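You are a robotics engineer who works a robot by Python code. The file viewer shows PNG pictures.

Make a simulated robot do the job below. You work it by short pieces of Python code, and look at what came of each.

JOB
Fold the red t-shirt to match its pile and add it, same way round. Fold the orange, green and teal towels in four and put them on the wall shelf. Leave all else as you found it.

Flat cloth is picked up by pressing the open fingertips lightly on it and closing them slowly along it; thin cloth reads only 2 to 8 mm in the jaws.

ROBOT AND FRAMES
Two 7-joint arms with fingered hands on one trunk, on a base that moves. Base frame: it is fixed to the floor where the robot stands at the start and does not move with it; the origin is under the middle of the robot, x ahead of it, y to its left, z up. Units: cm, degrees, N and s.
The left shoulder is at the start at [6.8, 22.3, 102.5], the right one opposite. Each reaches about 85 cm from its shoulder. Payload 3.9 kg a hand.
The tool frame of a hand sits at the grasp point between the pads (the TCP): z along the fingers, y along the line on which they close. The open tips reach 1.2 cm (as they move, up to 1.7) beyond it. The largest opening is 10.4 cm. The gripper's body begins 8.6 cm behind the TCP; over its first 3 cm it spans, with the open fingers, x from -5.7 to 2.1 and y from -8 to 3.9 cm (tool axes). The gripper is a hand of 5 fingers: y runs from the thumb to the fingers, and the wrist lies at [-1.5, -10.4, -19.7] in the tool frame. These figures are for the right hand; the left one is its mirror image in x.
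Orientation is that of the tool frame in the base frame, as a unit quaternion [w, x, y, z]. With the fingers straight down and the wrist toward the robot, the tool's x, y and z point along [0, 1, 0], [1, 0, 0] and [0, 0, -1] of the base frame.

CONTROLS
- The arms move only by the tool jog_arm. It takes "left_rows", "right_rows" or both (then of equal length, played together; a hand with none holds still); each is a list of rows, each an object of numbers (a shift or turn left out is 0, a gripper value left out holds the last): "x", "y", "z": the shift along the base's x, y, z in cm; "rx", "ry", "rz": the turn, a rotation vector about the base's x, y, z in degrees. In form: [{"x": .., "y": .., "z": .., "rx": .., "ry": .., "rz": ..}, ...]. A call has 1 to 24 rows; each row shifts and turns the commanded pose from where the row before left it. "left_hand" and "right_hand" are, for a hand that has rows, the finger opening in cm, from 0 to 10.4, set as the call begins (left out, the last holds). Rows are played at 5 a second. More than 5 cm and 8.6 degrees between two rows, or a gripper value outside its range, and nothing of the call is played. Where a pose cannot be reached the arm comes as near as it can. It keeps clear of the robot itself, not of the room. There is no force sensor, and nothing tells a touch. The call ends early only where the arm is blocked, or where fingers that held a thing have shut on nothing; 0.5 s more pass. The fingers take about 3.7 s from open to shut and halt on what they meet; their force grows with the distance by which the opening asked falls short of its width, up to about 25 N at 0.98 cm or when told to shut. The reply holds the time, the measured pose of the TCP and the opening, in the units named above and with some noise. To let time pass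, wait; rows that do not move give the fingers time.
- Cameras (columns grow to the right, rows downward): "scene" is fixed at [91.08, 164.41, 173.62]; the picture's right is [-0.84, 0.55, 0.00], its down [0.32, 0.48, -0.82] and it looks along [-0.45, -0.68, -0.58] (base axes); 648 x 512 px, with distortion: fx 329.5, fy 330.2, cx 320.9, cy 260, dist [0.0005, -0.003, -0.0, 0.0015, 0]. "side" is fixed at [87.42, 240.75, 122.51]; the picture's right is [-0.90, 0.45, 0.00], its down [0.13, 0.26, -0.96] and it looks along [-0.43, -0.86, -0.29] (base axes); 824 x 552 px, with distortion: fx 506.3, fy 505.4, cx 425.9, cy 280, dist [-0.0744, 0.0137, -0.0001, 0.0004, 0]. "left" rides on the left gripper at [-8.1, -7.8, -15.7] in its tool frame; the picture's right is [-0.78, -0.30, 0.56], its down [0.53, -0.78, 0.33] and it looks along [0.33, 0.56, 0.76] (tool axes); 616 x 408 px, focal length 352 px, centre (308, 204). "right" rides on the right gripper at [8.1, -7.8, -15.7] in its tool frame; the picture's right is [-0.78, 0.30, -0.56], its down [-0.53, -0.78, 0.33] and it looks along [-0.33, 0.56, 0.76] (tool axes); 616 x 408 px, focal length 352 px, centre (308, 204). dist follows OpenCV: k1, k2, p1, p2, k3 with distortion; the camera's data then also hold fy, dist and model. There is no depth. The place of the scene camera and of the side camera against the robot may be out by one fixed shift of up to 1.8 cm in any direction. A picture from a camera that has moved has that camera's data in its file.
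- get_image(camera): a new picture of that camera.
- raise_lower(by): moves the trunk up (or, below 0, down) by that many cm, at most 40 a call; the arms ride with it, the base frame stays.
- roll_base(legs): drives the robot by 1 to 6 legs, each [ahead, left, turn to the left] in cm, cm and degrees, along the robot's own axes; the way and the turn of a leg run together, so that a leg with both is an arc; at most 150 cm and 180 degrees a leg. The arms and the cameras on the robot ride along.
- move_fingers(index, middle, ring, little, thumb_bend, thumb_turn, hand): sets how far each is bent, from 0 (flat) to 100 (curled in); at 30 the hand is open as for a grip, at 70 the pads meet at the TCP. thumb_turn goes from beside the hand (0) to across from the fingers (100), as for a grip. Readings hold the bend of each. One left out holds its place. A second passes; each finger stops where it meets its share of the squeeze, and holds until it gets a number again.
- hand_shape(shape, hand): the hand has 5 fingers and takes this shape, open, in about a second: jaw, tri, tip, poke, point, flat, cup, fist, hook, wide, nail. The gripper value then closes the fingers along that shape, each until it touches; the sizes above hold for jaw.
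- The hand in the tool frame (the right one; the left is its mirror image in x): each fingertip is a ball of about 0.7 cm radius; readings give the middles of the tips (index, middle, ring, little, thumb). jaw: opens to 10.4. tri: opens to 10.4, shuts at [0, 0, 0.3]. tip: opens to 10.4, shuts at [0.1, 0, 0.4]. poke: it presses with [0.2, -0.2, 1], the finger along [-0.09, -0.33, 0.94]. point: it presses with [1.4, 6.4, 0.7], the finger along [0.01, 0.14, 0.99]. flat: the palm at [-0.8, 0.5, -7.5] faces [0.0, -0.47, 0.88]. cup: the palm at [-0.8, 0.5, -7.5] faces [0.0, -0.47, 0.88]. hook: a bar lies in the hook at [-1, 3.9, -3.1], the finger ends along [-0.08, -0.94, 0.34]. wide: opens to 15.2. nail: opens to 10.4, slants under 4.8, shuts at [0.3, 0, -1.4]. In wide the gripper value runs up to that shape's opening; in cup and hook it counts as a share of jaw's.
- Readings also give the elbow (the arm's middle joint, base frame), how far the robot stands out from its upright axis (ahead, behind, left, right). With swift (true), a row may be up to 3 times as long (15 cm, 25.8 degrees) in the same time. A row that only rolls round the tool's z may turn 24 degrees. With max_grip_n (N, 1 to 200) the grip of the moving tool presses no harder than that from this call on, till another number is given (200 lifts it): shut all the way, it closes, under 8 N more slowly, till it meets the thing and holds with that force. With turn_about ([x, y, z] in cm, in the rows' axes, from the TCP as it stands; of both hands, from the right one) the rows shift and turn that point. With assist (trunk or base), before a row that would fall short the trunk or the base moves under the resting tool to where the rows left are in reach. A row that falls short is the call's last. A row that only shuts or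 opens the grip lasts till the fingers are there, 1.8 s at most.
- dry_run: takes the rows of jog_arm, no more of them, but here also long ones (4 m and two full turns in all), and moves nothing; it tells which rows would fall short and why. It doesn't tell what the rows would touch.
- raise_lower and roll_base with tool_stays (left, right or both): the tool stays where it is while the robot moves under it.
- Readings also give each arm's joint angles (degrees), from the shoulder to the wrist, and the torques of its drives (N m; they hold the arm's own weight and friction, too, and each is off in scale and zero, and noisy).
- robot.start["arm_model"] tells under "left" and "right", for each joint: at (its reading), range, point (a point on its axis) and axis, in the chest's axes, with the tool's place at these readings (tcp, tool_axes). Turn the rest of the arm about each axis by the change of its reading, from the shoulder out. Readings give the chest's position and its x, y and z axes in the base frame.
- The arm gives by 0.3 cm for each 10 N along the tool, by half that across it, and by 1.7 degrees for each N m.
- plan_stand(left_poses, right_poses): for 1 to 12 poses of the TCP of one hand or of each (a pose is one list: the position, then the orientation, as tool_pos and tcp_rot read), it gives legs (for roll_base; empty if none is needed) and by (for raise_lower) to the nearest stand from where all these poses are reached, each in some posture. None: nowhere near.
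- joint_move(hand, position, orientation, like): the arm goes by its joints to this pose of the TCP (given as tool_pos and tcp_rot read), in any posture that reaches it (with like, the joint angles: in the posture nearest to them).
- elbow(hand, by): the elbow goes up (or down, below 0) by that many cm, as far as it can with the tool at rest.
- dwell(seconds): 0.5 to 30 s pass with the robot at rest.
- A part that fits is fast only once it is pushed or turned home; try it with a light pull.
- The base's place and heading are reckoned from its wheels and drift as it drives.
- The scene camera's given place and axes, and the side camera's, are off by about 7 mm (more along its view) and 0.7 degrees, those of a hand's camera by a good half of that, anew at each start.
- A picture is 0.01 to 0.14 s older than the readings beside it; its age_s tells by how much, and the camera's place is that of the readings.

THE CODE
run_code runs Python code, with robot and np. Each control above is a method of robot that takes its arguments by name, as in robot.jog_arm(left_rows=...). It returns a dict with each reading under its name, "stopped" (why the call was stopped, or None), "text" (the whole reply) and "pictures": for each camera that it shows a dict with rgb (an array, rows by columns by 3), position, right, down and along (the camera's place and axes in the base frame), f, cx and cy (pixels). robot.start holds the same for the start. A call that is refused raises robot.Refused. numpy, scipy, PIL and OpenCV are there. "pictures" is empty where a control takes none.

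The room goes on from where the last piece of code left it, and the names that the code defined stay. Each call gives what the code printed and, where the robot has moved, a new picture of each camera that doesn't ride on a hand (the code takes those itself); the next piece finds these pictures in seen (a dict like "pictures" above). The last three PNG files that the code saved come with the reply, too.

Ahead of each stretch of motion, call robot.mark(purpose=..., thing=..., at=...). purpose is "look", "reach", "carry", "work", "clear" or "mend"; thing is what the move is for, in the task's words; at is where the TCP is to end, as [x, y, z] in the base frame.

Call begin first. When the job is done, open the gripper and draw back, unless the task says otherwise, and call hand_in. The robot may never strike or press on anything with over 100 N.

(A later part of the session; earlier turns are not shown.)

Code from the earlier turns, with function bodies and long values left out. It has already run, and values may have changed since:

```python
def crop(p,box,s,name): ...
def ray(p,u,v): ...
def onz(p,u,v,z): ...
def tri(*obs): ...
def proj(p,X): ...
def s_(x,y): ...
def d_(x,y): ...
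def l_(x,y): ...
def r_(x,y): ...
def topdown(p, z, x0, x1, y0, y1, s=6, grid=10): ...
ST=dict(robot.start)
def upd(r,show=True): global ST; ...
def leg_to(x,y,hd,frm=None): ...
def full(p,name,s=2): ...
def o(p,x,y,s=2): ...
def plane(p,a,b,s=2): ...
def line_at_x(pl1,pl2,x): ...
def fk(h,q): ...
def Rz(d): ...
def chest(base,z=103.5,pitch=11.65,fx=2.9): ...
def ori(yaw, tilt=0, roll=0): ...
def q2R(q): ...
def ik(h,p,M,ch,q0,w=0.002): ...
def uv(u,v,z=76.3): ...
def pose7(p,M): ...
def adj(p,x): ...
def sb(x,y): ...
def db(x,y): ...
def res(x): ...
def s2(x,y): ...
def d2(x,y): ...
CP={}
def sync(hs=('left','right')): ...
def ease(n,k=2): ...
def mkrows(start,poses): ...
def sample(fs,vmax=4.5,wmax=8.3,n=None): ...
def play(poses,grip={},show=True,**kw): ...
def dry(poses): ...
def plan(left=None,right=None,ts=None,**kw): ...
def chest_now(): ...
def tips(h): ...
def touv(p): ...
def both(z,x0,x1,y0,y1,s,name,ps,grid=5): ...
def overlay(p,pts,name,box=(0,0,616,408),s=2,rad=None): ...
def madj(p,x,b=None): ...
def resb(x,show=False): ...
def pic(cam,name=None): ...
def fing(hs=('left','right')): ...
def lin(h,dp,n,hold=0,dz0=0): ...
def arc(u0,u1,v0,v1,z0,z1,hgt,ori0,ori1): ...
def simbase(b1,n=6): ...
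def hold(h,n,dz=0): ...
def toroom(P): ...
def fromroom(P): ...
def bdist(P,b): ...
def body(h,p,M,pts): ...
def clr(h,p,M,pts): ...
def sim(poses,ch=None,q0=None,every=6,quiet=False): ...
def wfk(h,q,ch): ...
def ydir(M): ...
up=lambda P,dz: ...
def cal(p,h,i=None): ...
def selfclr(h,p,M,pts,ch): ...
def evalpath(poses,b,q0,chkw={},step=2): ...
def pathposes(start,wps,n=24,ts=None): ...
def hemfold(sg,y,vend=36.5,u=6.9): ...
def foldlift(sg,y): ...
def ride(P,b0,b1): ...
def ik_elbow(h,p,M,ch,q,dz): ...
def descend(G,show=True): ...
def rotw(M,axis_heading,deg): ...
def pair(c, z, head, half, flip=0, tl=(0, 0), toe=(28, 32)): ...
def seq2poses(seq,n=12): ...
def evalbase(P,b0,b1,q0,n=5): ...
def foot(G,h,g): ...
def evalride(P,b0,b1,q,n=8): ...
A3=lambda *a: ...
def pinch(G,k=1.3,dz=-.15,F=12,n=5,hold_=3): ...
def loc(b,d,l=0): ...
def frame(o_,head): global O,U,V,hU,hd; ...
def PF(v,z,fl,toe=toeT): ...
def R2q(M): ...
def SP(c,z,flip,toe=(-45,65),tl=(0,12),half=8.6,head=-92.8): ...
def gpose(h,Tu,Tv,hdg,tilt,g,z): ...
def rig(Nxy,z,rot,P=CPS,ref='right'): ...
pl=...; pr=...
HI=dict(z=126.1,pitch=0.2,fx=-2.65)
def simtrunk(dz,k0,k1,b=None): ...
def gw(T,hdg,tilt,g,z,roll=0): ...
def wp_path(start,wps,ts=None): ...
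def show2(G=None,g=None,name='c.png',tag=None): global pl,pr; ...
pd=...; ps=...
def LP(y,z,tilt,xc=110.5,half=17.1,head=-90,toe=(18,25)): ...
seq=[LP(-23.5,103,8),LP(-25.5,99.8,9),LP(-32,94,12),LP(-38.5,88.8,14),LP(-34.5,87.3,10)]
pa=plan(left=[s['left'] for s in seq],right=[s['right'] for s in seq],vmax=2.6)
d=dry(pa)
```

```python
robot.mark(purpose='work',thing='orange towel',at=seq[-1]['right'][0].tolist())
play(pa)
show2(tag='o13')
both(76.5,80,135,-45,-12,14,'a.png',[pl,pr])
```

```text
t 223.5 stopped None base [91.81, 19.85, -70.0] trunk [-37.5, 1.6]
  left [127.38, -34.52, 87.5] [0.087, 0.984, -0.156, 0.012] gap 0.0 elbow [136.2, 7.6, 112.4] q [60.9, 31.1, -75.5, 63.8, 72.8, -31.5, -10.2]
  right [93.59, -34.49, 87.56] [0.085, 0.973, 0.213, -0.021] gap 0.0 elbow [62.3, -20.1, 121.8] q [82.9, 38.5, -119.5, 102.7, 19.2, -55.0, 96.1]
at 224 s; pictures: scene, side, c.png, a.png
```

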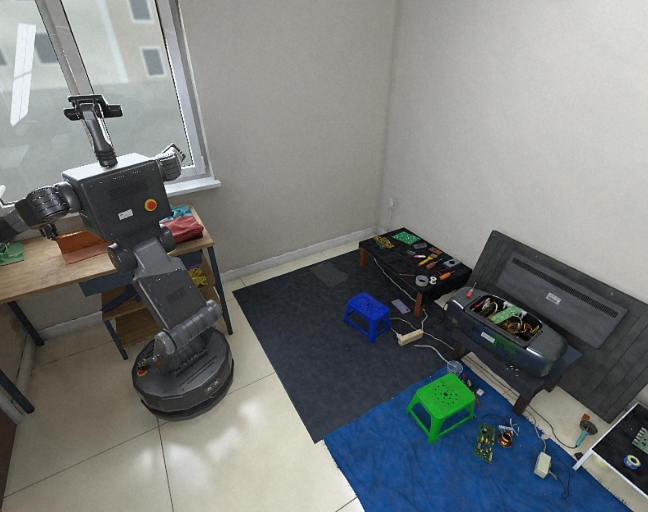

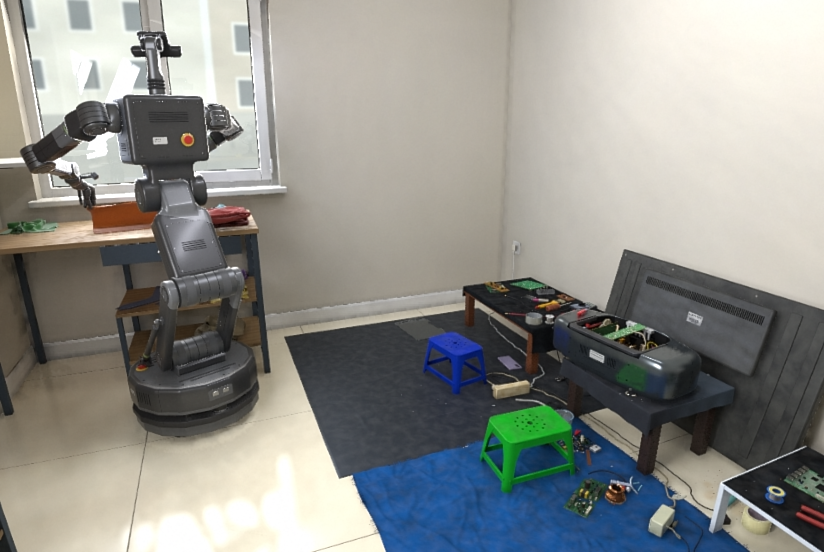

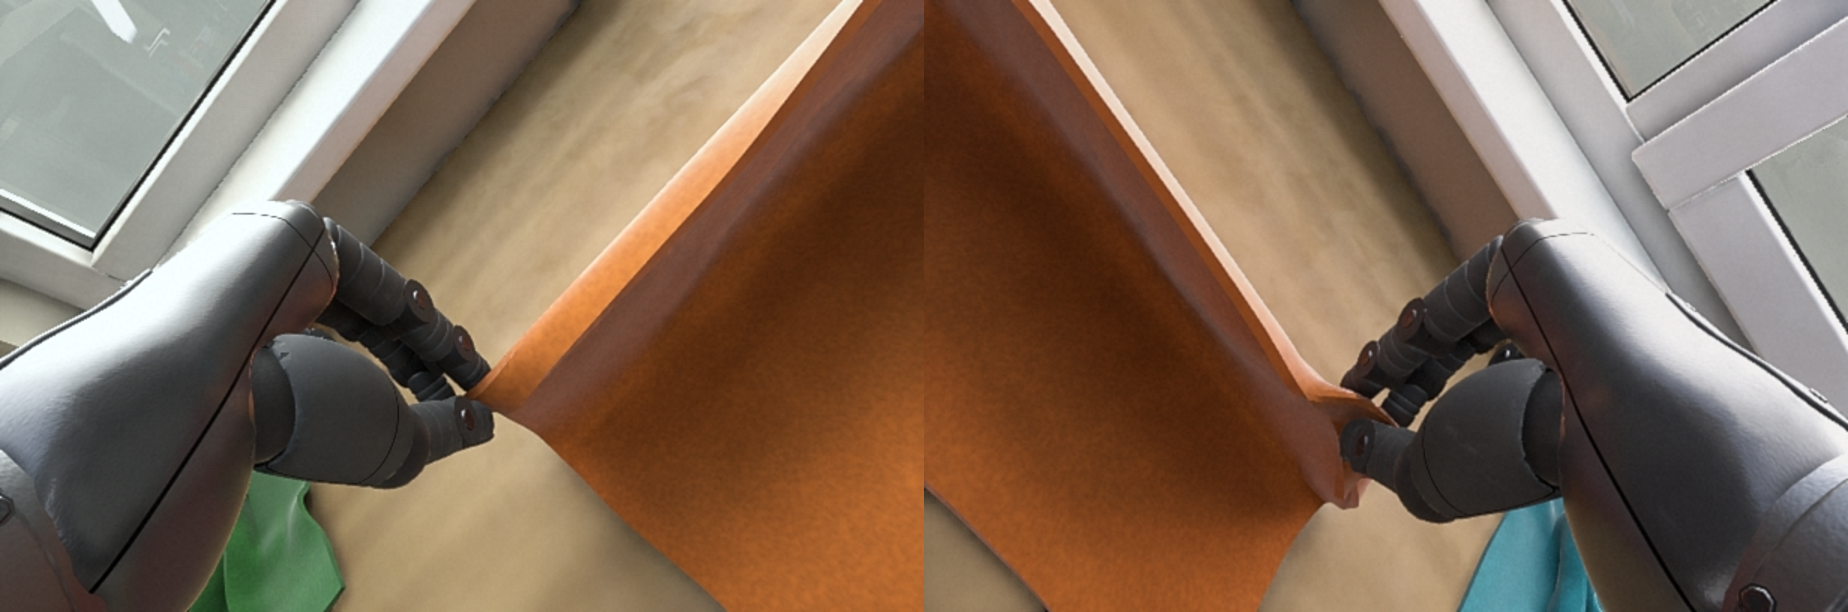

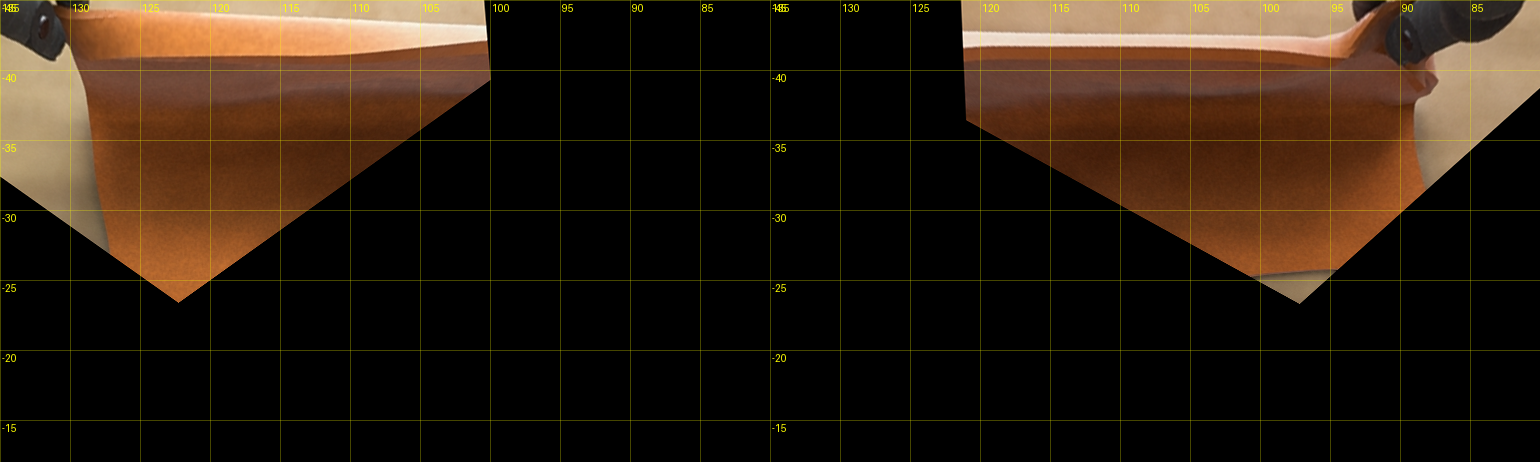

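```python
seq=[LP(-30.5,85,7,xc=109.8,head=-86.5,half=17.1),LP(-26.8,81,4,xc=109.3,head=-84,half=17.1)]
pa=plan(left=[s['left'] for s in seq],right=[s['right'] for s in seq],vmax=2.4)
d=dry(pa);sim(pa,quiet=True)
robot.mark(purpose='work',thing='orange towel',at=seq[-1]['right'][0].tolist())
play(pa)
show2(tag='o14')
both(76.6,80,135,-45,-12,14,'a.png',[pl,pr])
```

```text
8 rows: every row is in reach
left fingertips at the last pose, as now bent (base frame): [[125.6, -25.4, 80.6], [127.3, -25.8, 80.6], [129.1, -25.5, 81.1], [130.5, -26.0, 82.4], [126.5, -24.1, 80.6]]
right fingertips at the last pose, as now bent (base frame): [[93.3, -28.7, 80.6], [91.6, -29.5, 80.7], [90.0, -29.9, 81.1], [88.7, -30.8, 82.4], [91.7, -27.6, 80.7]]
left maxerr 0.0 clear {'shelf': (4.8, 0), 'table': (7.7, 7)}
right maxerr 0.0 clear {'table': (7.7, 7), 'pile': (6.9, 7)}
t 225.7 stopped None base [91.81, 19.84, -70.0] trunk [-37.5, 1.6]
  left [126.09, -25.03, 81.21] [0.036, 0.994, -0.107, 0.007] gap 0.0 elbow [138.6, 13.6, 110.0] q [51.1, 40.0, -77.1, 81.1, 49.2, -33.2, 17.6]
  right [92.46, -28.54, 81.3] [0.034, 0.964, 0.265, -0.008] gap 0.0 elbow [61.5, -19.2, 118.7] q [75.7, 39.6, -121.6, 103.6, 13.7, -49.5, 97.1]
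at 226 s; pictures: scene, side, c.png, a.png
```

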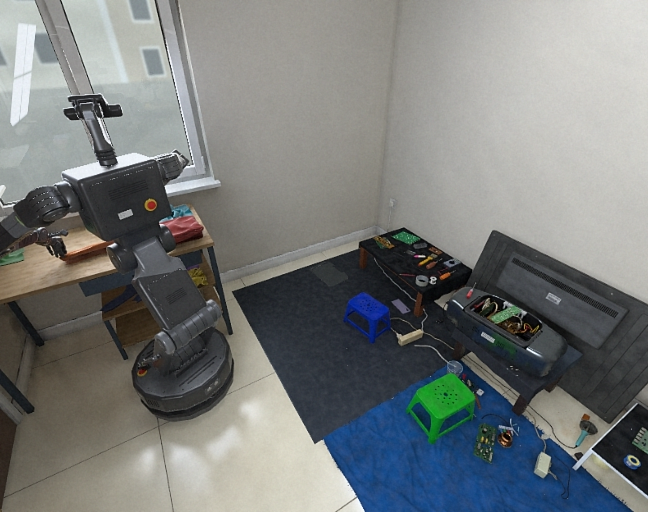

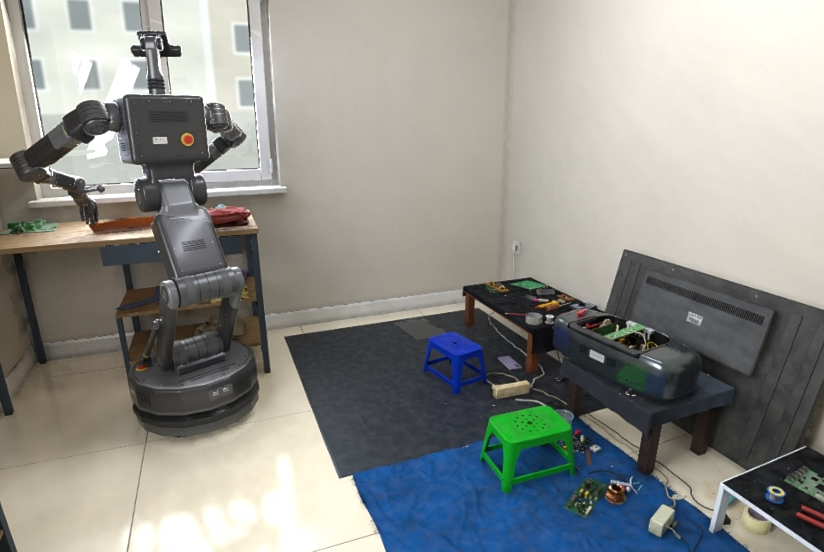

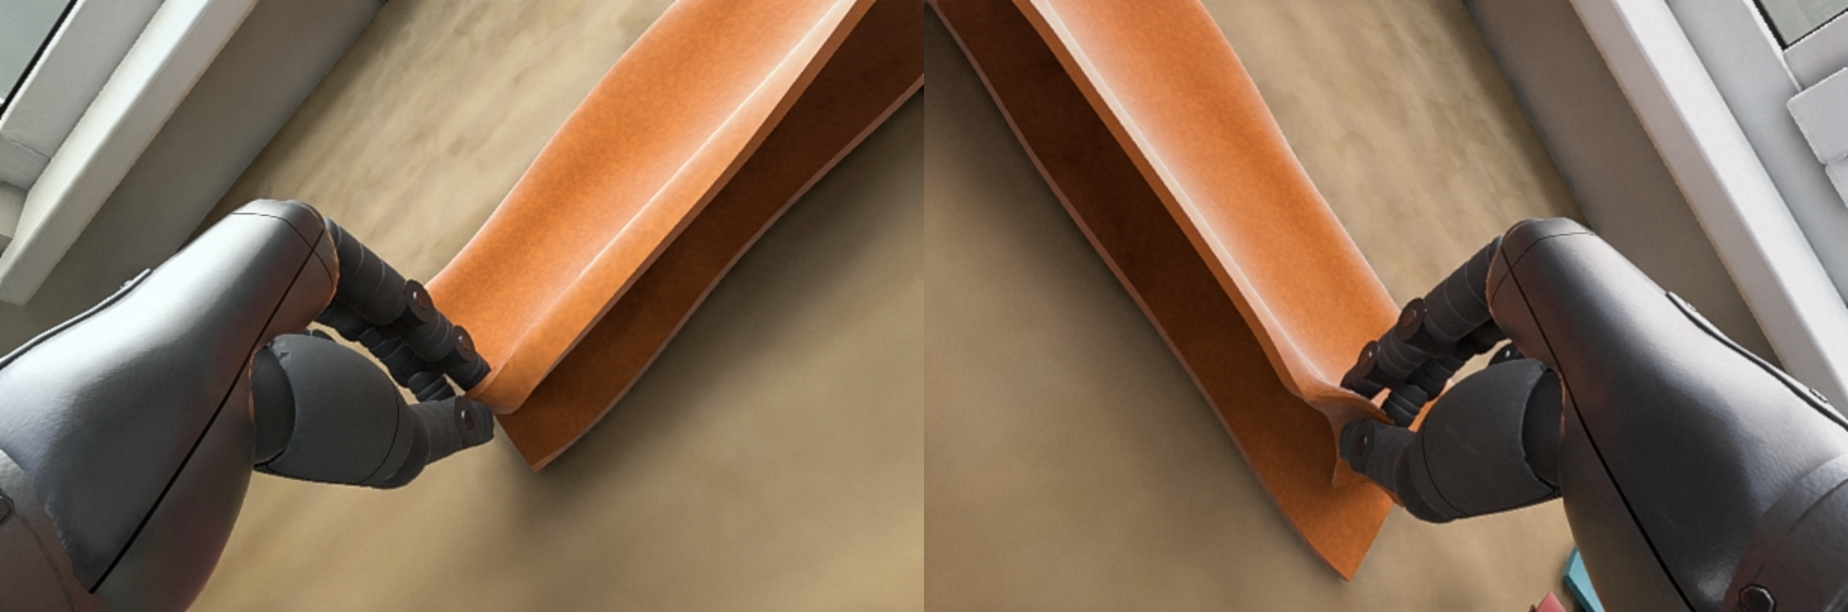

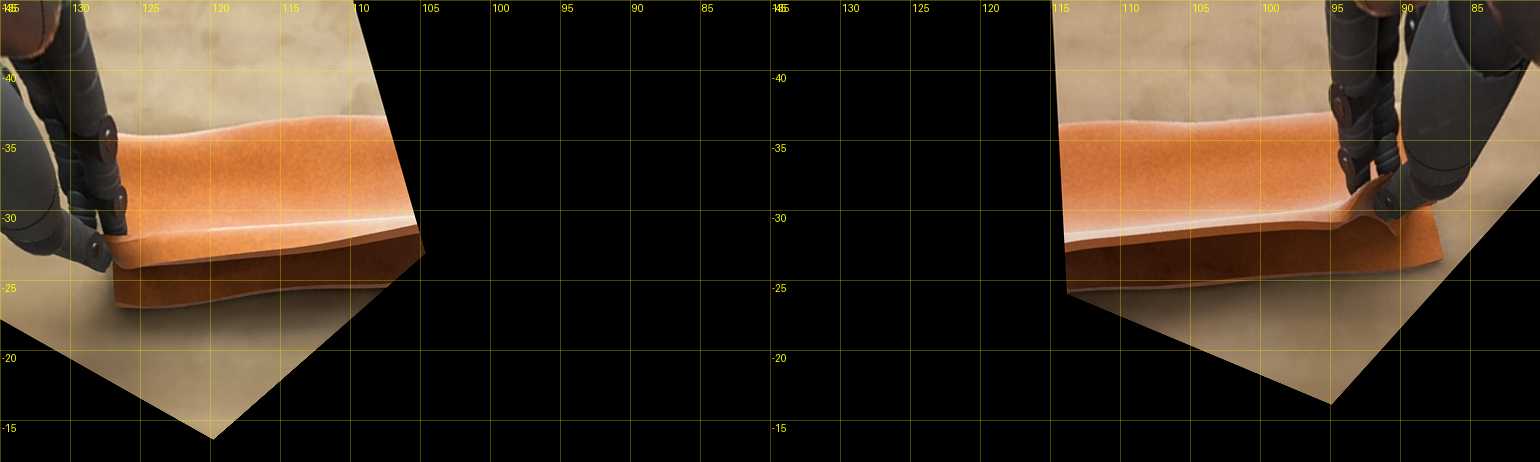

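```python
crop(pr,(220,220,350,400),6,'a.png');crop(pl,(280,200,420,330),6,'b.png')
pd=pic('side');crop(pd,(80,200,170,245),12,'c.png')
```

```text
at 226 s; pictures: a.png, b.png, c.png
```

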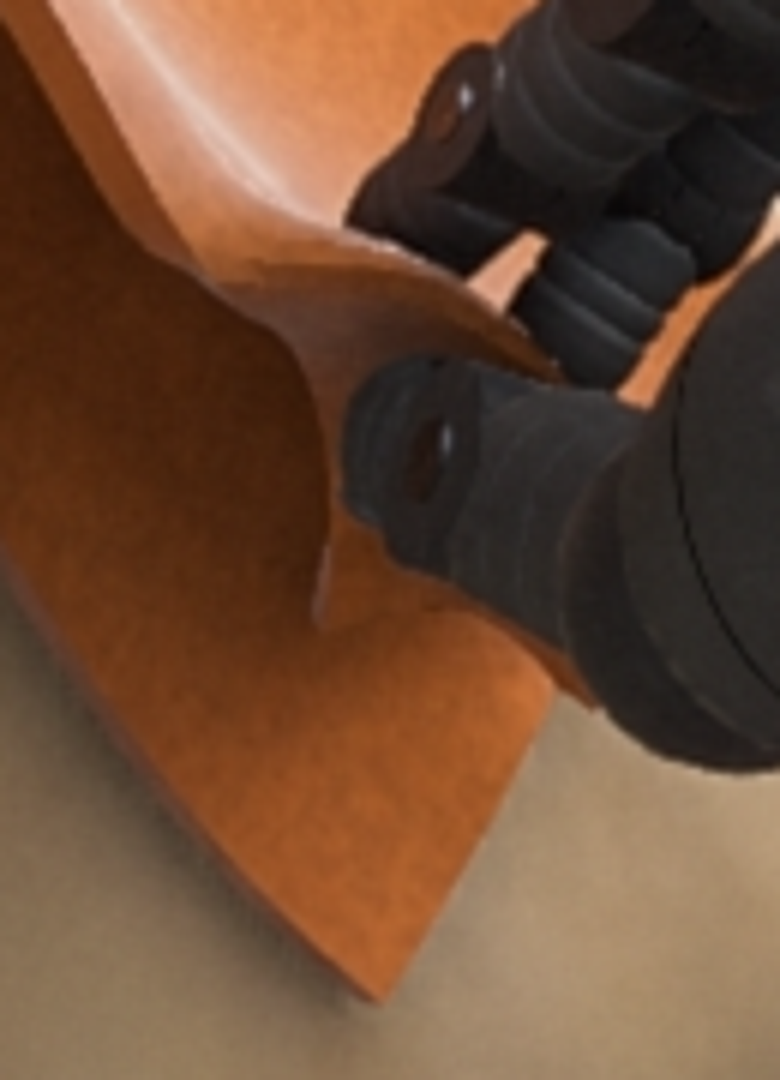

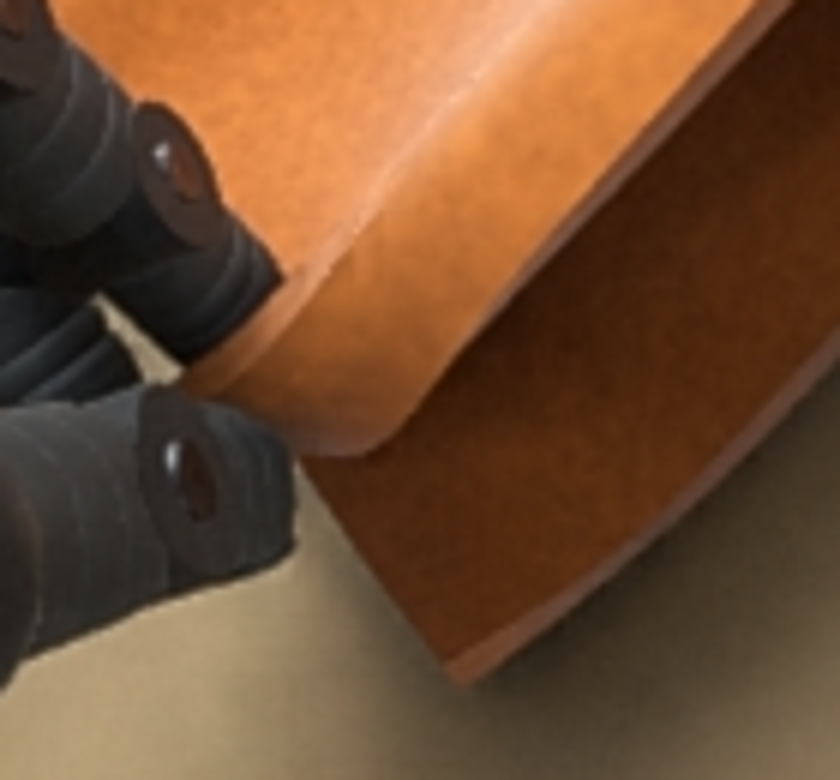

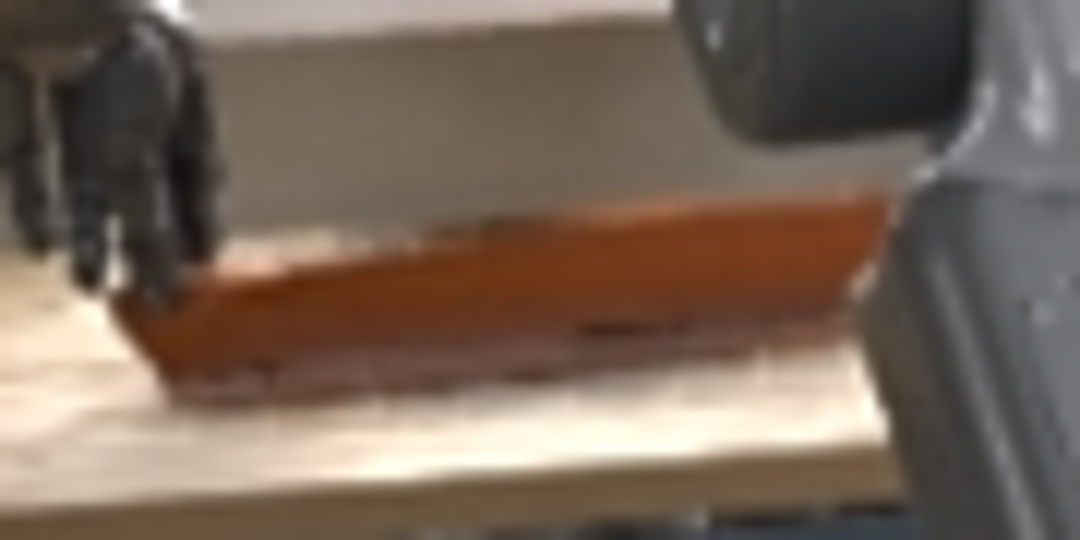

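```python
def shift(P,d): return (P[0]+np.array(d,float),P[1])
E=LP(-27.1,77.85,3,xc=109.2,head=-84,half=17.1)
pa={'left':pathposes(CP['left'],[shift(E['left'],(0,.9,1.9)),shift(E['left'],(0,.2,.5)),E['left']],6)[1:],
    'right':pathposes(CP['right'],[shift(E['right'],(-.5,1.2,2.1)),shift(E['right'],(-.1,.3,.6)),E['right']],6)[1:]}
robot.mark(purpose='work',thing='orange towel',at=E['right'][0].tolist())
play(pa,show=False);fing()
show2(name='a.png')
robot.mark(purpose='clear',thing='orange towel',at=up(E['right'],7)[0].tolist())
pa={h:lin(h,-ydir(E[h][1])*1.7,6,1) for h in E}
play(pa,grip={'left':4.0,'right':4.0},show=False);fing()
show2(name='b.png')
```

```text
left cmd [126.21 -25.31  77.85] meas [125.98, -25.33, 78.14] gap 0.0 [[-0.74, 0.52, 0.54], [1.07, 0.56, 0.49], [2.77, -0.05, -0.01], [4.3, 0.32, -1.24], [-0.13, -0.95, 0.4]] [68.0, 69.0, 72.0, 72.0, 70.0, 100.0] [14.31, 3.18, 4.47, -0.34, -1.07, 0.11, 0.09]
right cmd [ 92.19 -28.89  77.85] meas [92.37, -28.79, 78.15] gap 0.0 [[0.78, 0.65, 0.41], [-1.03, 0.53, 0.43], [-2.69, -0.07, 0.15], [-4.29, 0.19, -1.16], [-0.11, -1.18, 0.3]] [67.0, 71.0, 72.0, 72.0, 68.0, 100.0] [11.86, 3.49, 4.52, -0.29, -0.27, -0.99, -0.27]
left cmd [126.56 -23.65  77.85] meas [126.58, -23.63, 77.89] gap 4.04 [[-0.65, 2.69, 0.38], [1.12, 2.75, 0.43], [2.79, 2.68, 0.02], [4.25, 2.89, -1.13], [-0.09, -2.79, 0.25]] [55.0, 54.0, 55.0, 55.0, 54.0, 100.0] [14.06, 1.55, 4.48, 1.54, 0.09, 0.58, 0.28]
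right cmd [ 91.32 -27.43  77.85] meas [91.23, -27.37, 77.96] gap 4.04 [[0.59, 2.73, 0.32], [-1.1, 2.68, 0.36], [-2.7, 2.61, -0.02], [-4.28, 2.97, -1.21], [-0.02, -2.83, 0.3]] [55.0, 54.0, 55.0, 54.0, 55.0, 100.0] [12.31, 1.74, 5.85, 1.74, -0.43, -0.2, -0.02]
at 229 s; pictures: scene, side, a.png, b.png
```

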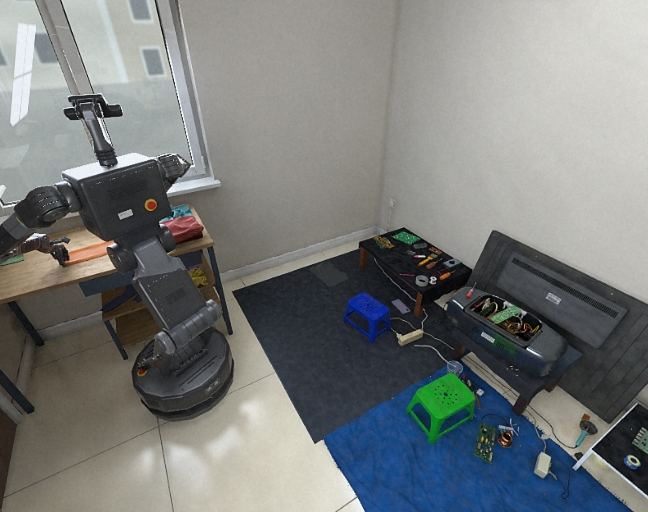

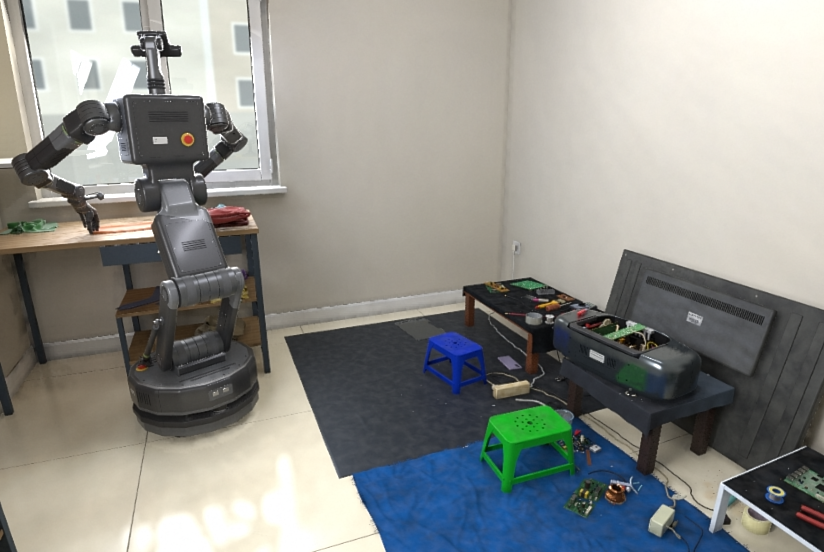

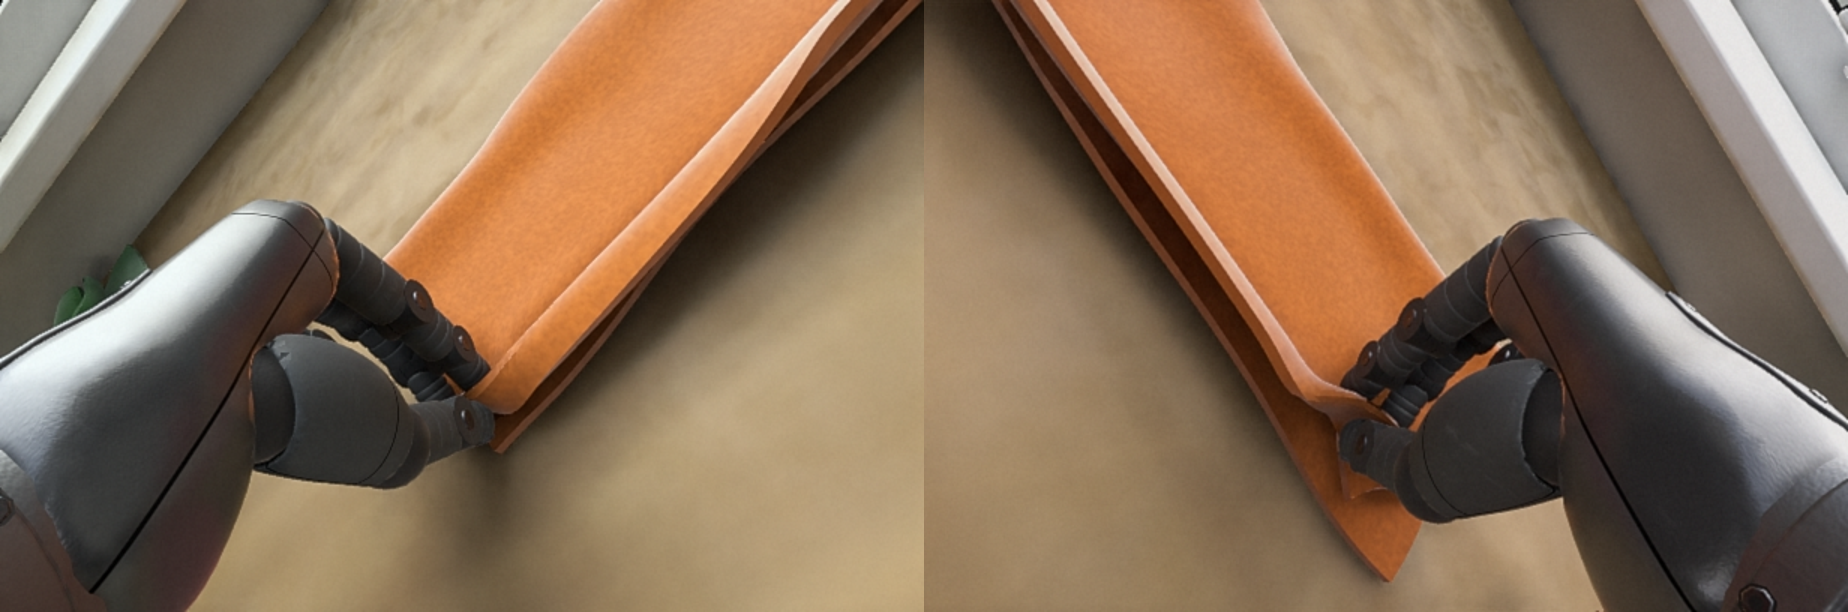

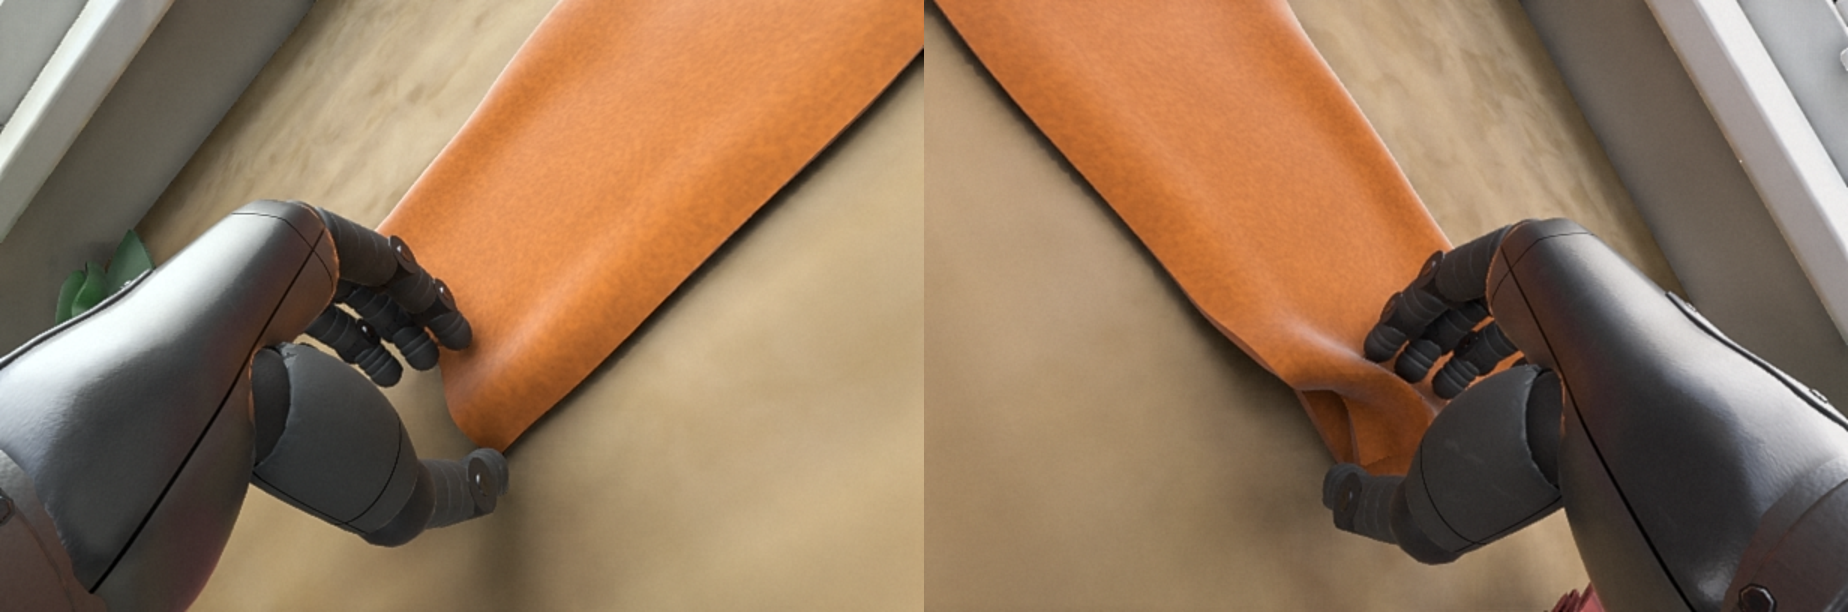

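```python
W={'left':[up(CP['left'],3),(A3(124.5,-22,92),ori(-112,5))],'right':[up(CP['right'],3),(A3(88.5,-31,91),ori(-25,3))]}
pa=plan(**W);d=dry(pa);sim(pa,quiet=True)
if 'every row' in d['text']:
    play(pa)
    show2(tag='o15');both(76.8,80,135,-45,-15,14,'a.png',[pl,pr])
qr={'right':ST['right_joint angles']}
fold=[(A3(88,-33,77.5),ori(5,3)),(A3(98,-32,93),ori(5,0)),(A3(115,-30.5,90),ori(5,-12)),(A3(125,-29.5,79.5),ori(5,-25))]
shelf=[(A3(125,-40,130),ori(-3,15)),(A3(163,-53,132),ori(-3,25)),(A3(156,-53,120),ori(-3,25)),(A3(146,-52.5,112),ori(-3,5))]
for b in [(100,18,-50),(105,18,-45),(108,17,-60),(112,17,-50),(118,16,-50),(118,16,-35),(124,16,-50)]:
    print(b,'fold',evalpath({'right':pathposes(fold[0],fold[1:],10)},b,qr,HI),'shelf',evalpath({'right':pathposes(shelf[0],shelf[1:],12)},b,qr,HI))
```

```text
7 rows: every row is in reach
left fingertips at the last pose, as now bent (base frame): [[123.0, -24.1, 91.9], [124.6, -24.9, 91.9], [126.2, -25.5, 92.3], [127.5, -26.1, 93.5], [125.6, -19.4, 91.5]]
right fingertips at the last pose, as now bent (base frame): [[91.2, -31.6, 90.8], [90.5, -33.1, 90.8], [89.8, -34.5, 91.2], [89.3, -36.1, 92.4], [86.0, -29.8, 90.6]]
left maxerr 0.0 clear {'shelf': (6.4, 3), 'table': (5.3, 0)}
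right maxerr 0.1 clear {'table': (5.8, 0), 'pile': (5.0, 0)}
t 231.3 stopped None base [91.81, 19.85, -70.0] trunk [-37.5, 1.6]
  left [124.49, -21.92, 92.05] [0.042, 0.981, -0.191, -0.007] gap 3.98 elbow [142.5, 16.3, 115.6] q [60.6, 50.6, -77.5, 98.8, 64.4, -40.7, 8.4]
  right [88.42, -30.97, 91.07] [0.023, 0.844, 0.536, 0.011] gap 4.04 elbow [57.4, -18.1, 131.2] q [106.4, 46.7, -144.5, 103.8, 61.1, -7.7, 35.2]
(100, 18, -50) fold {'right': (0.1, {'pile': 0.4}, [83.0, 11.0, -132.0, 55.0, -63.0, 39.0, 161.0])} shelf {'right': (19.0, {'shelf': 4.7}, [93.0, 1.0, -91.0, 7.0, 121.0, -51.0, -49.0])}
(105, 18, -45) fold {'right': (0.1, {'pile': 0.4}, [52.0, 33.0, -70.0, 74.0, -117.0, 67.0, 168.0])} shelf {'right': (14.2, {'shelf': 4.7}, [94.0, 10.0, -96.0, 7.0, 127.0, -58.0, -51.0])}
(108, 17, -60) fold {'right': (0.1, {'pile': 0.4}, [88.0, 6.0, -142.0, 65.0, -56.0, 32.0, 157.0])} shelf {'right': (16.7, {'shelf': 4.7}, [93.0, -4.0, -91.0, 7.0, 123.0, -55.0, -53.0])}
(112, 17, -50) fold {'right': (0.1, {'pile': 0.4}, [53.0, 39.0, -78.0, 84.0, -115.0, 64.0, 170.0])} shelf {'right': (11.1, {'shelf': 4.7}, [94.0, 9.0, -97.0, 7.0, 130.0, -63.0, -55.0])}
(118, 16, -50) fold {'right': (0.1, {'pile': 0.4}, [46.0, 48.0, -72.0, 95.0, -118.0, 64.0, 170.0])} shelf {'right': (7.3, {'shelf': 4.7}, [96.0, 16.0, -100.0, 13.0, 133.0, -67.0, -56.0])}
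(118, 16, -35) fold {'right': (4.6, {'pile': 0.4}, [-64.0, 141.0, 0.0, 113.0, 30.0, -7.0, 74.0])} shelf {'right': (2.9, {'shelf': 4.7}, [102.0, 52.0, -104.0, 56.0, 122.0, -55.0, -37.0])}
(124, 16, -50) fold {'right': (0.1, {'pile': 0.4}, [47.0, 58.0, -80.0, 101.0, -115.0, 57.0, 170.0])} shelf {'right': (4.5, {'shelf': 4.7}, [101.0, 34.0, -106.0, 42.0, 133.0, -59.0, -48.0])}
at 231 s; pictures: scene, side, c.png, a.png
```

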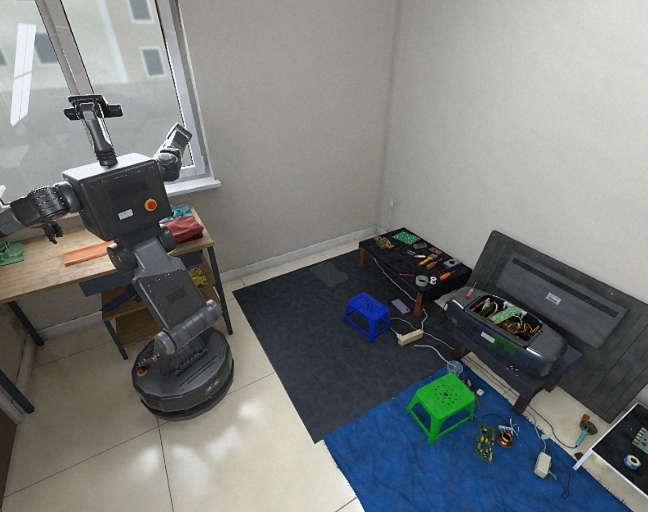

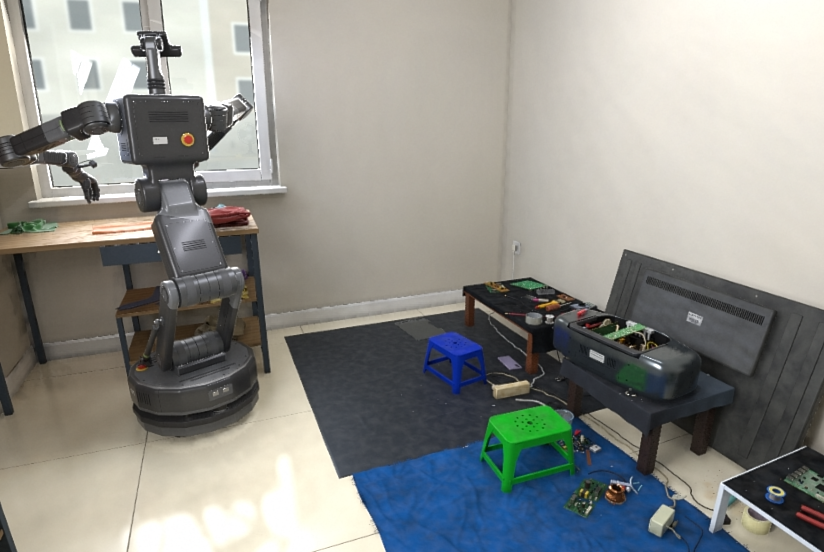

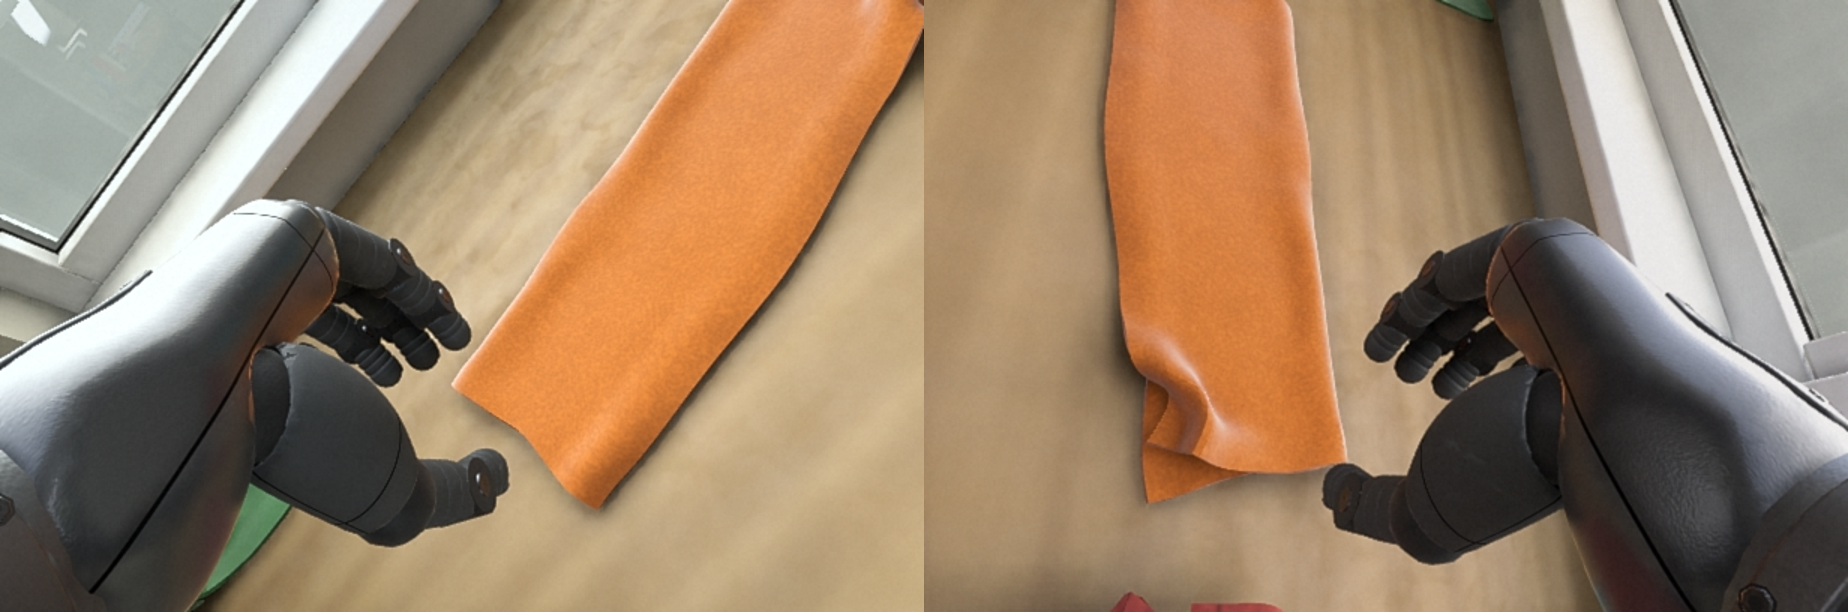

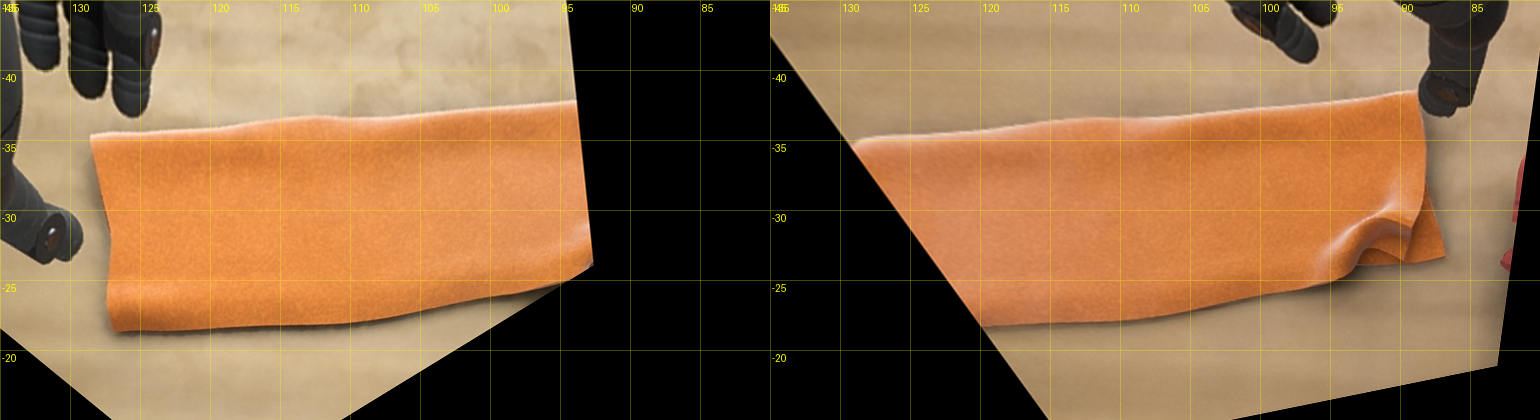

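```python
pd=pic('side');ps=pic('scene')
crop(pd,(0,200,300,450),4,'a.png');crop(ps,(0,230,270,430),4,'b.png')
bx,by,_=ST['robot x, y, heading']
for u,v in ((127,378),(258,372),(134,415),(257,402)):
    oo,rr=ray(pd,u,v);n=np.array([-rr[1],rr[0]])/np.linalg.norm(rr[:2]);print((np.array([bx,by])-oo[:2])@n)
print(onz(ps,126,358,0),onz(pd,124,360,0),onz(ps,40,345,0),onz(pd,43,362,0),onz(ps,229,334,0),onz(pd,268,372,0))
```

```text
-25.33016112439943
27.778482300124082
-25.365771605803623
25.978129037055997
[121.35469791 -21.6973216    0.        ] [126.30931257 -49.34162413   0.        ] [168.97221158 -65.70230149   0.        ] [167.50680258 -63.83025819   0.        ] [57.90229038 -4.88198738  0.        ] [56.28710755 -3.93023795  0.        ]
at 231 s; pictures: a.png, b.png
```

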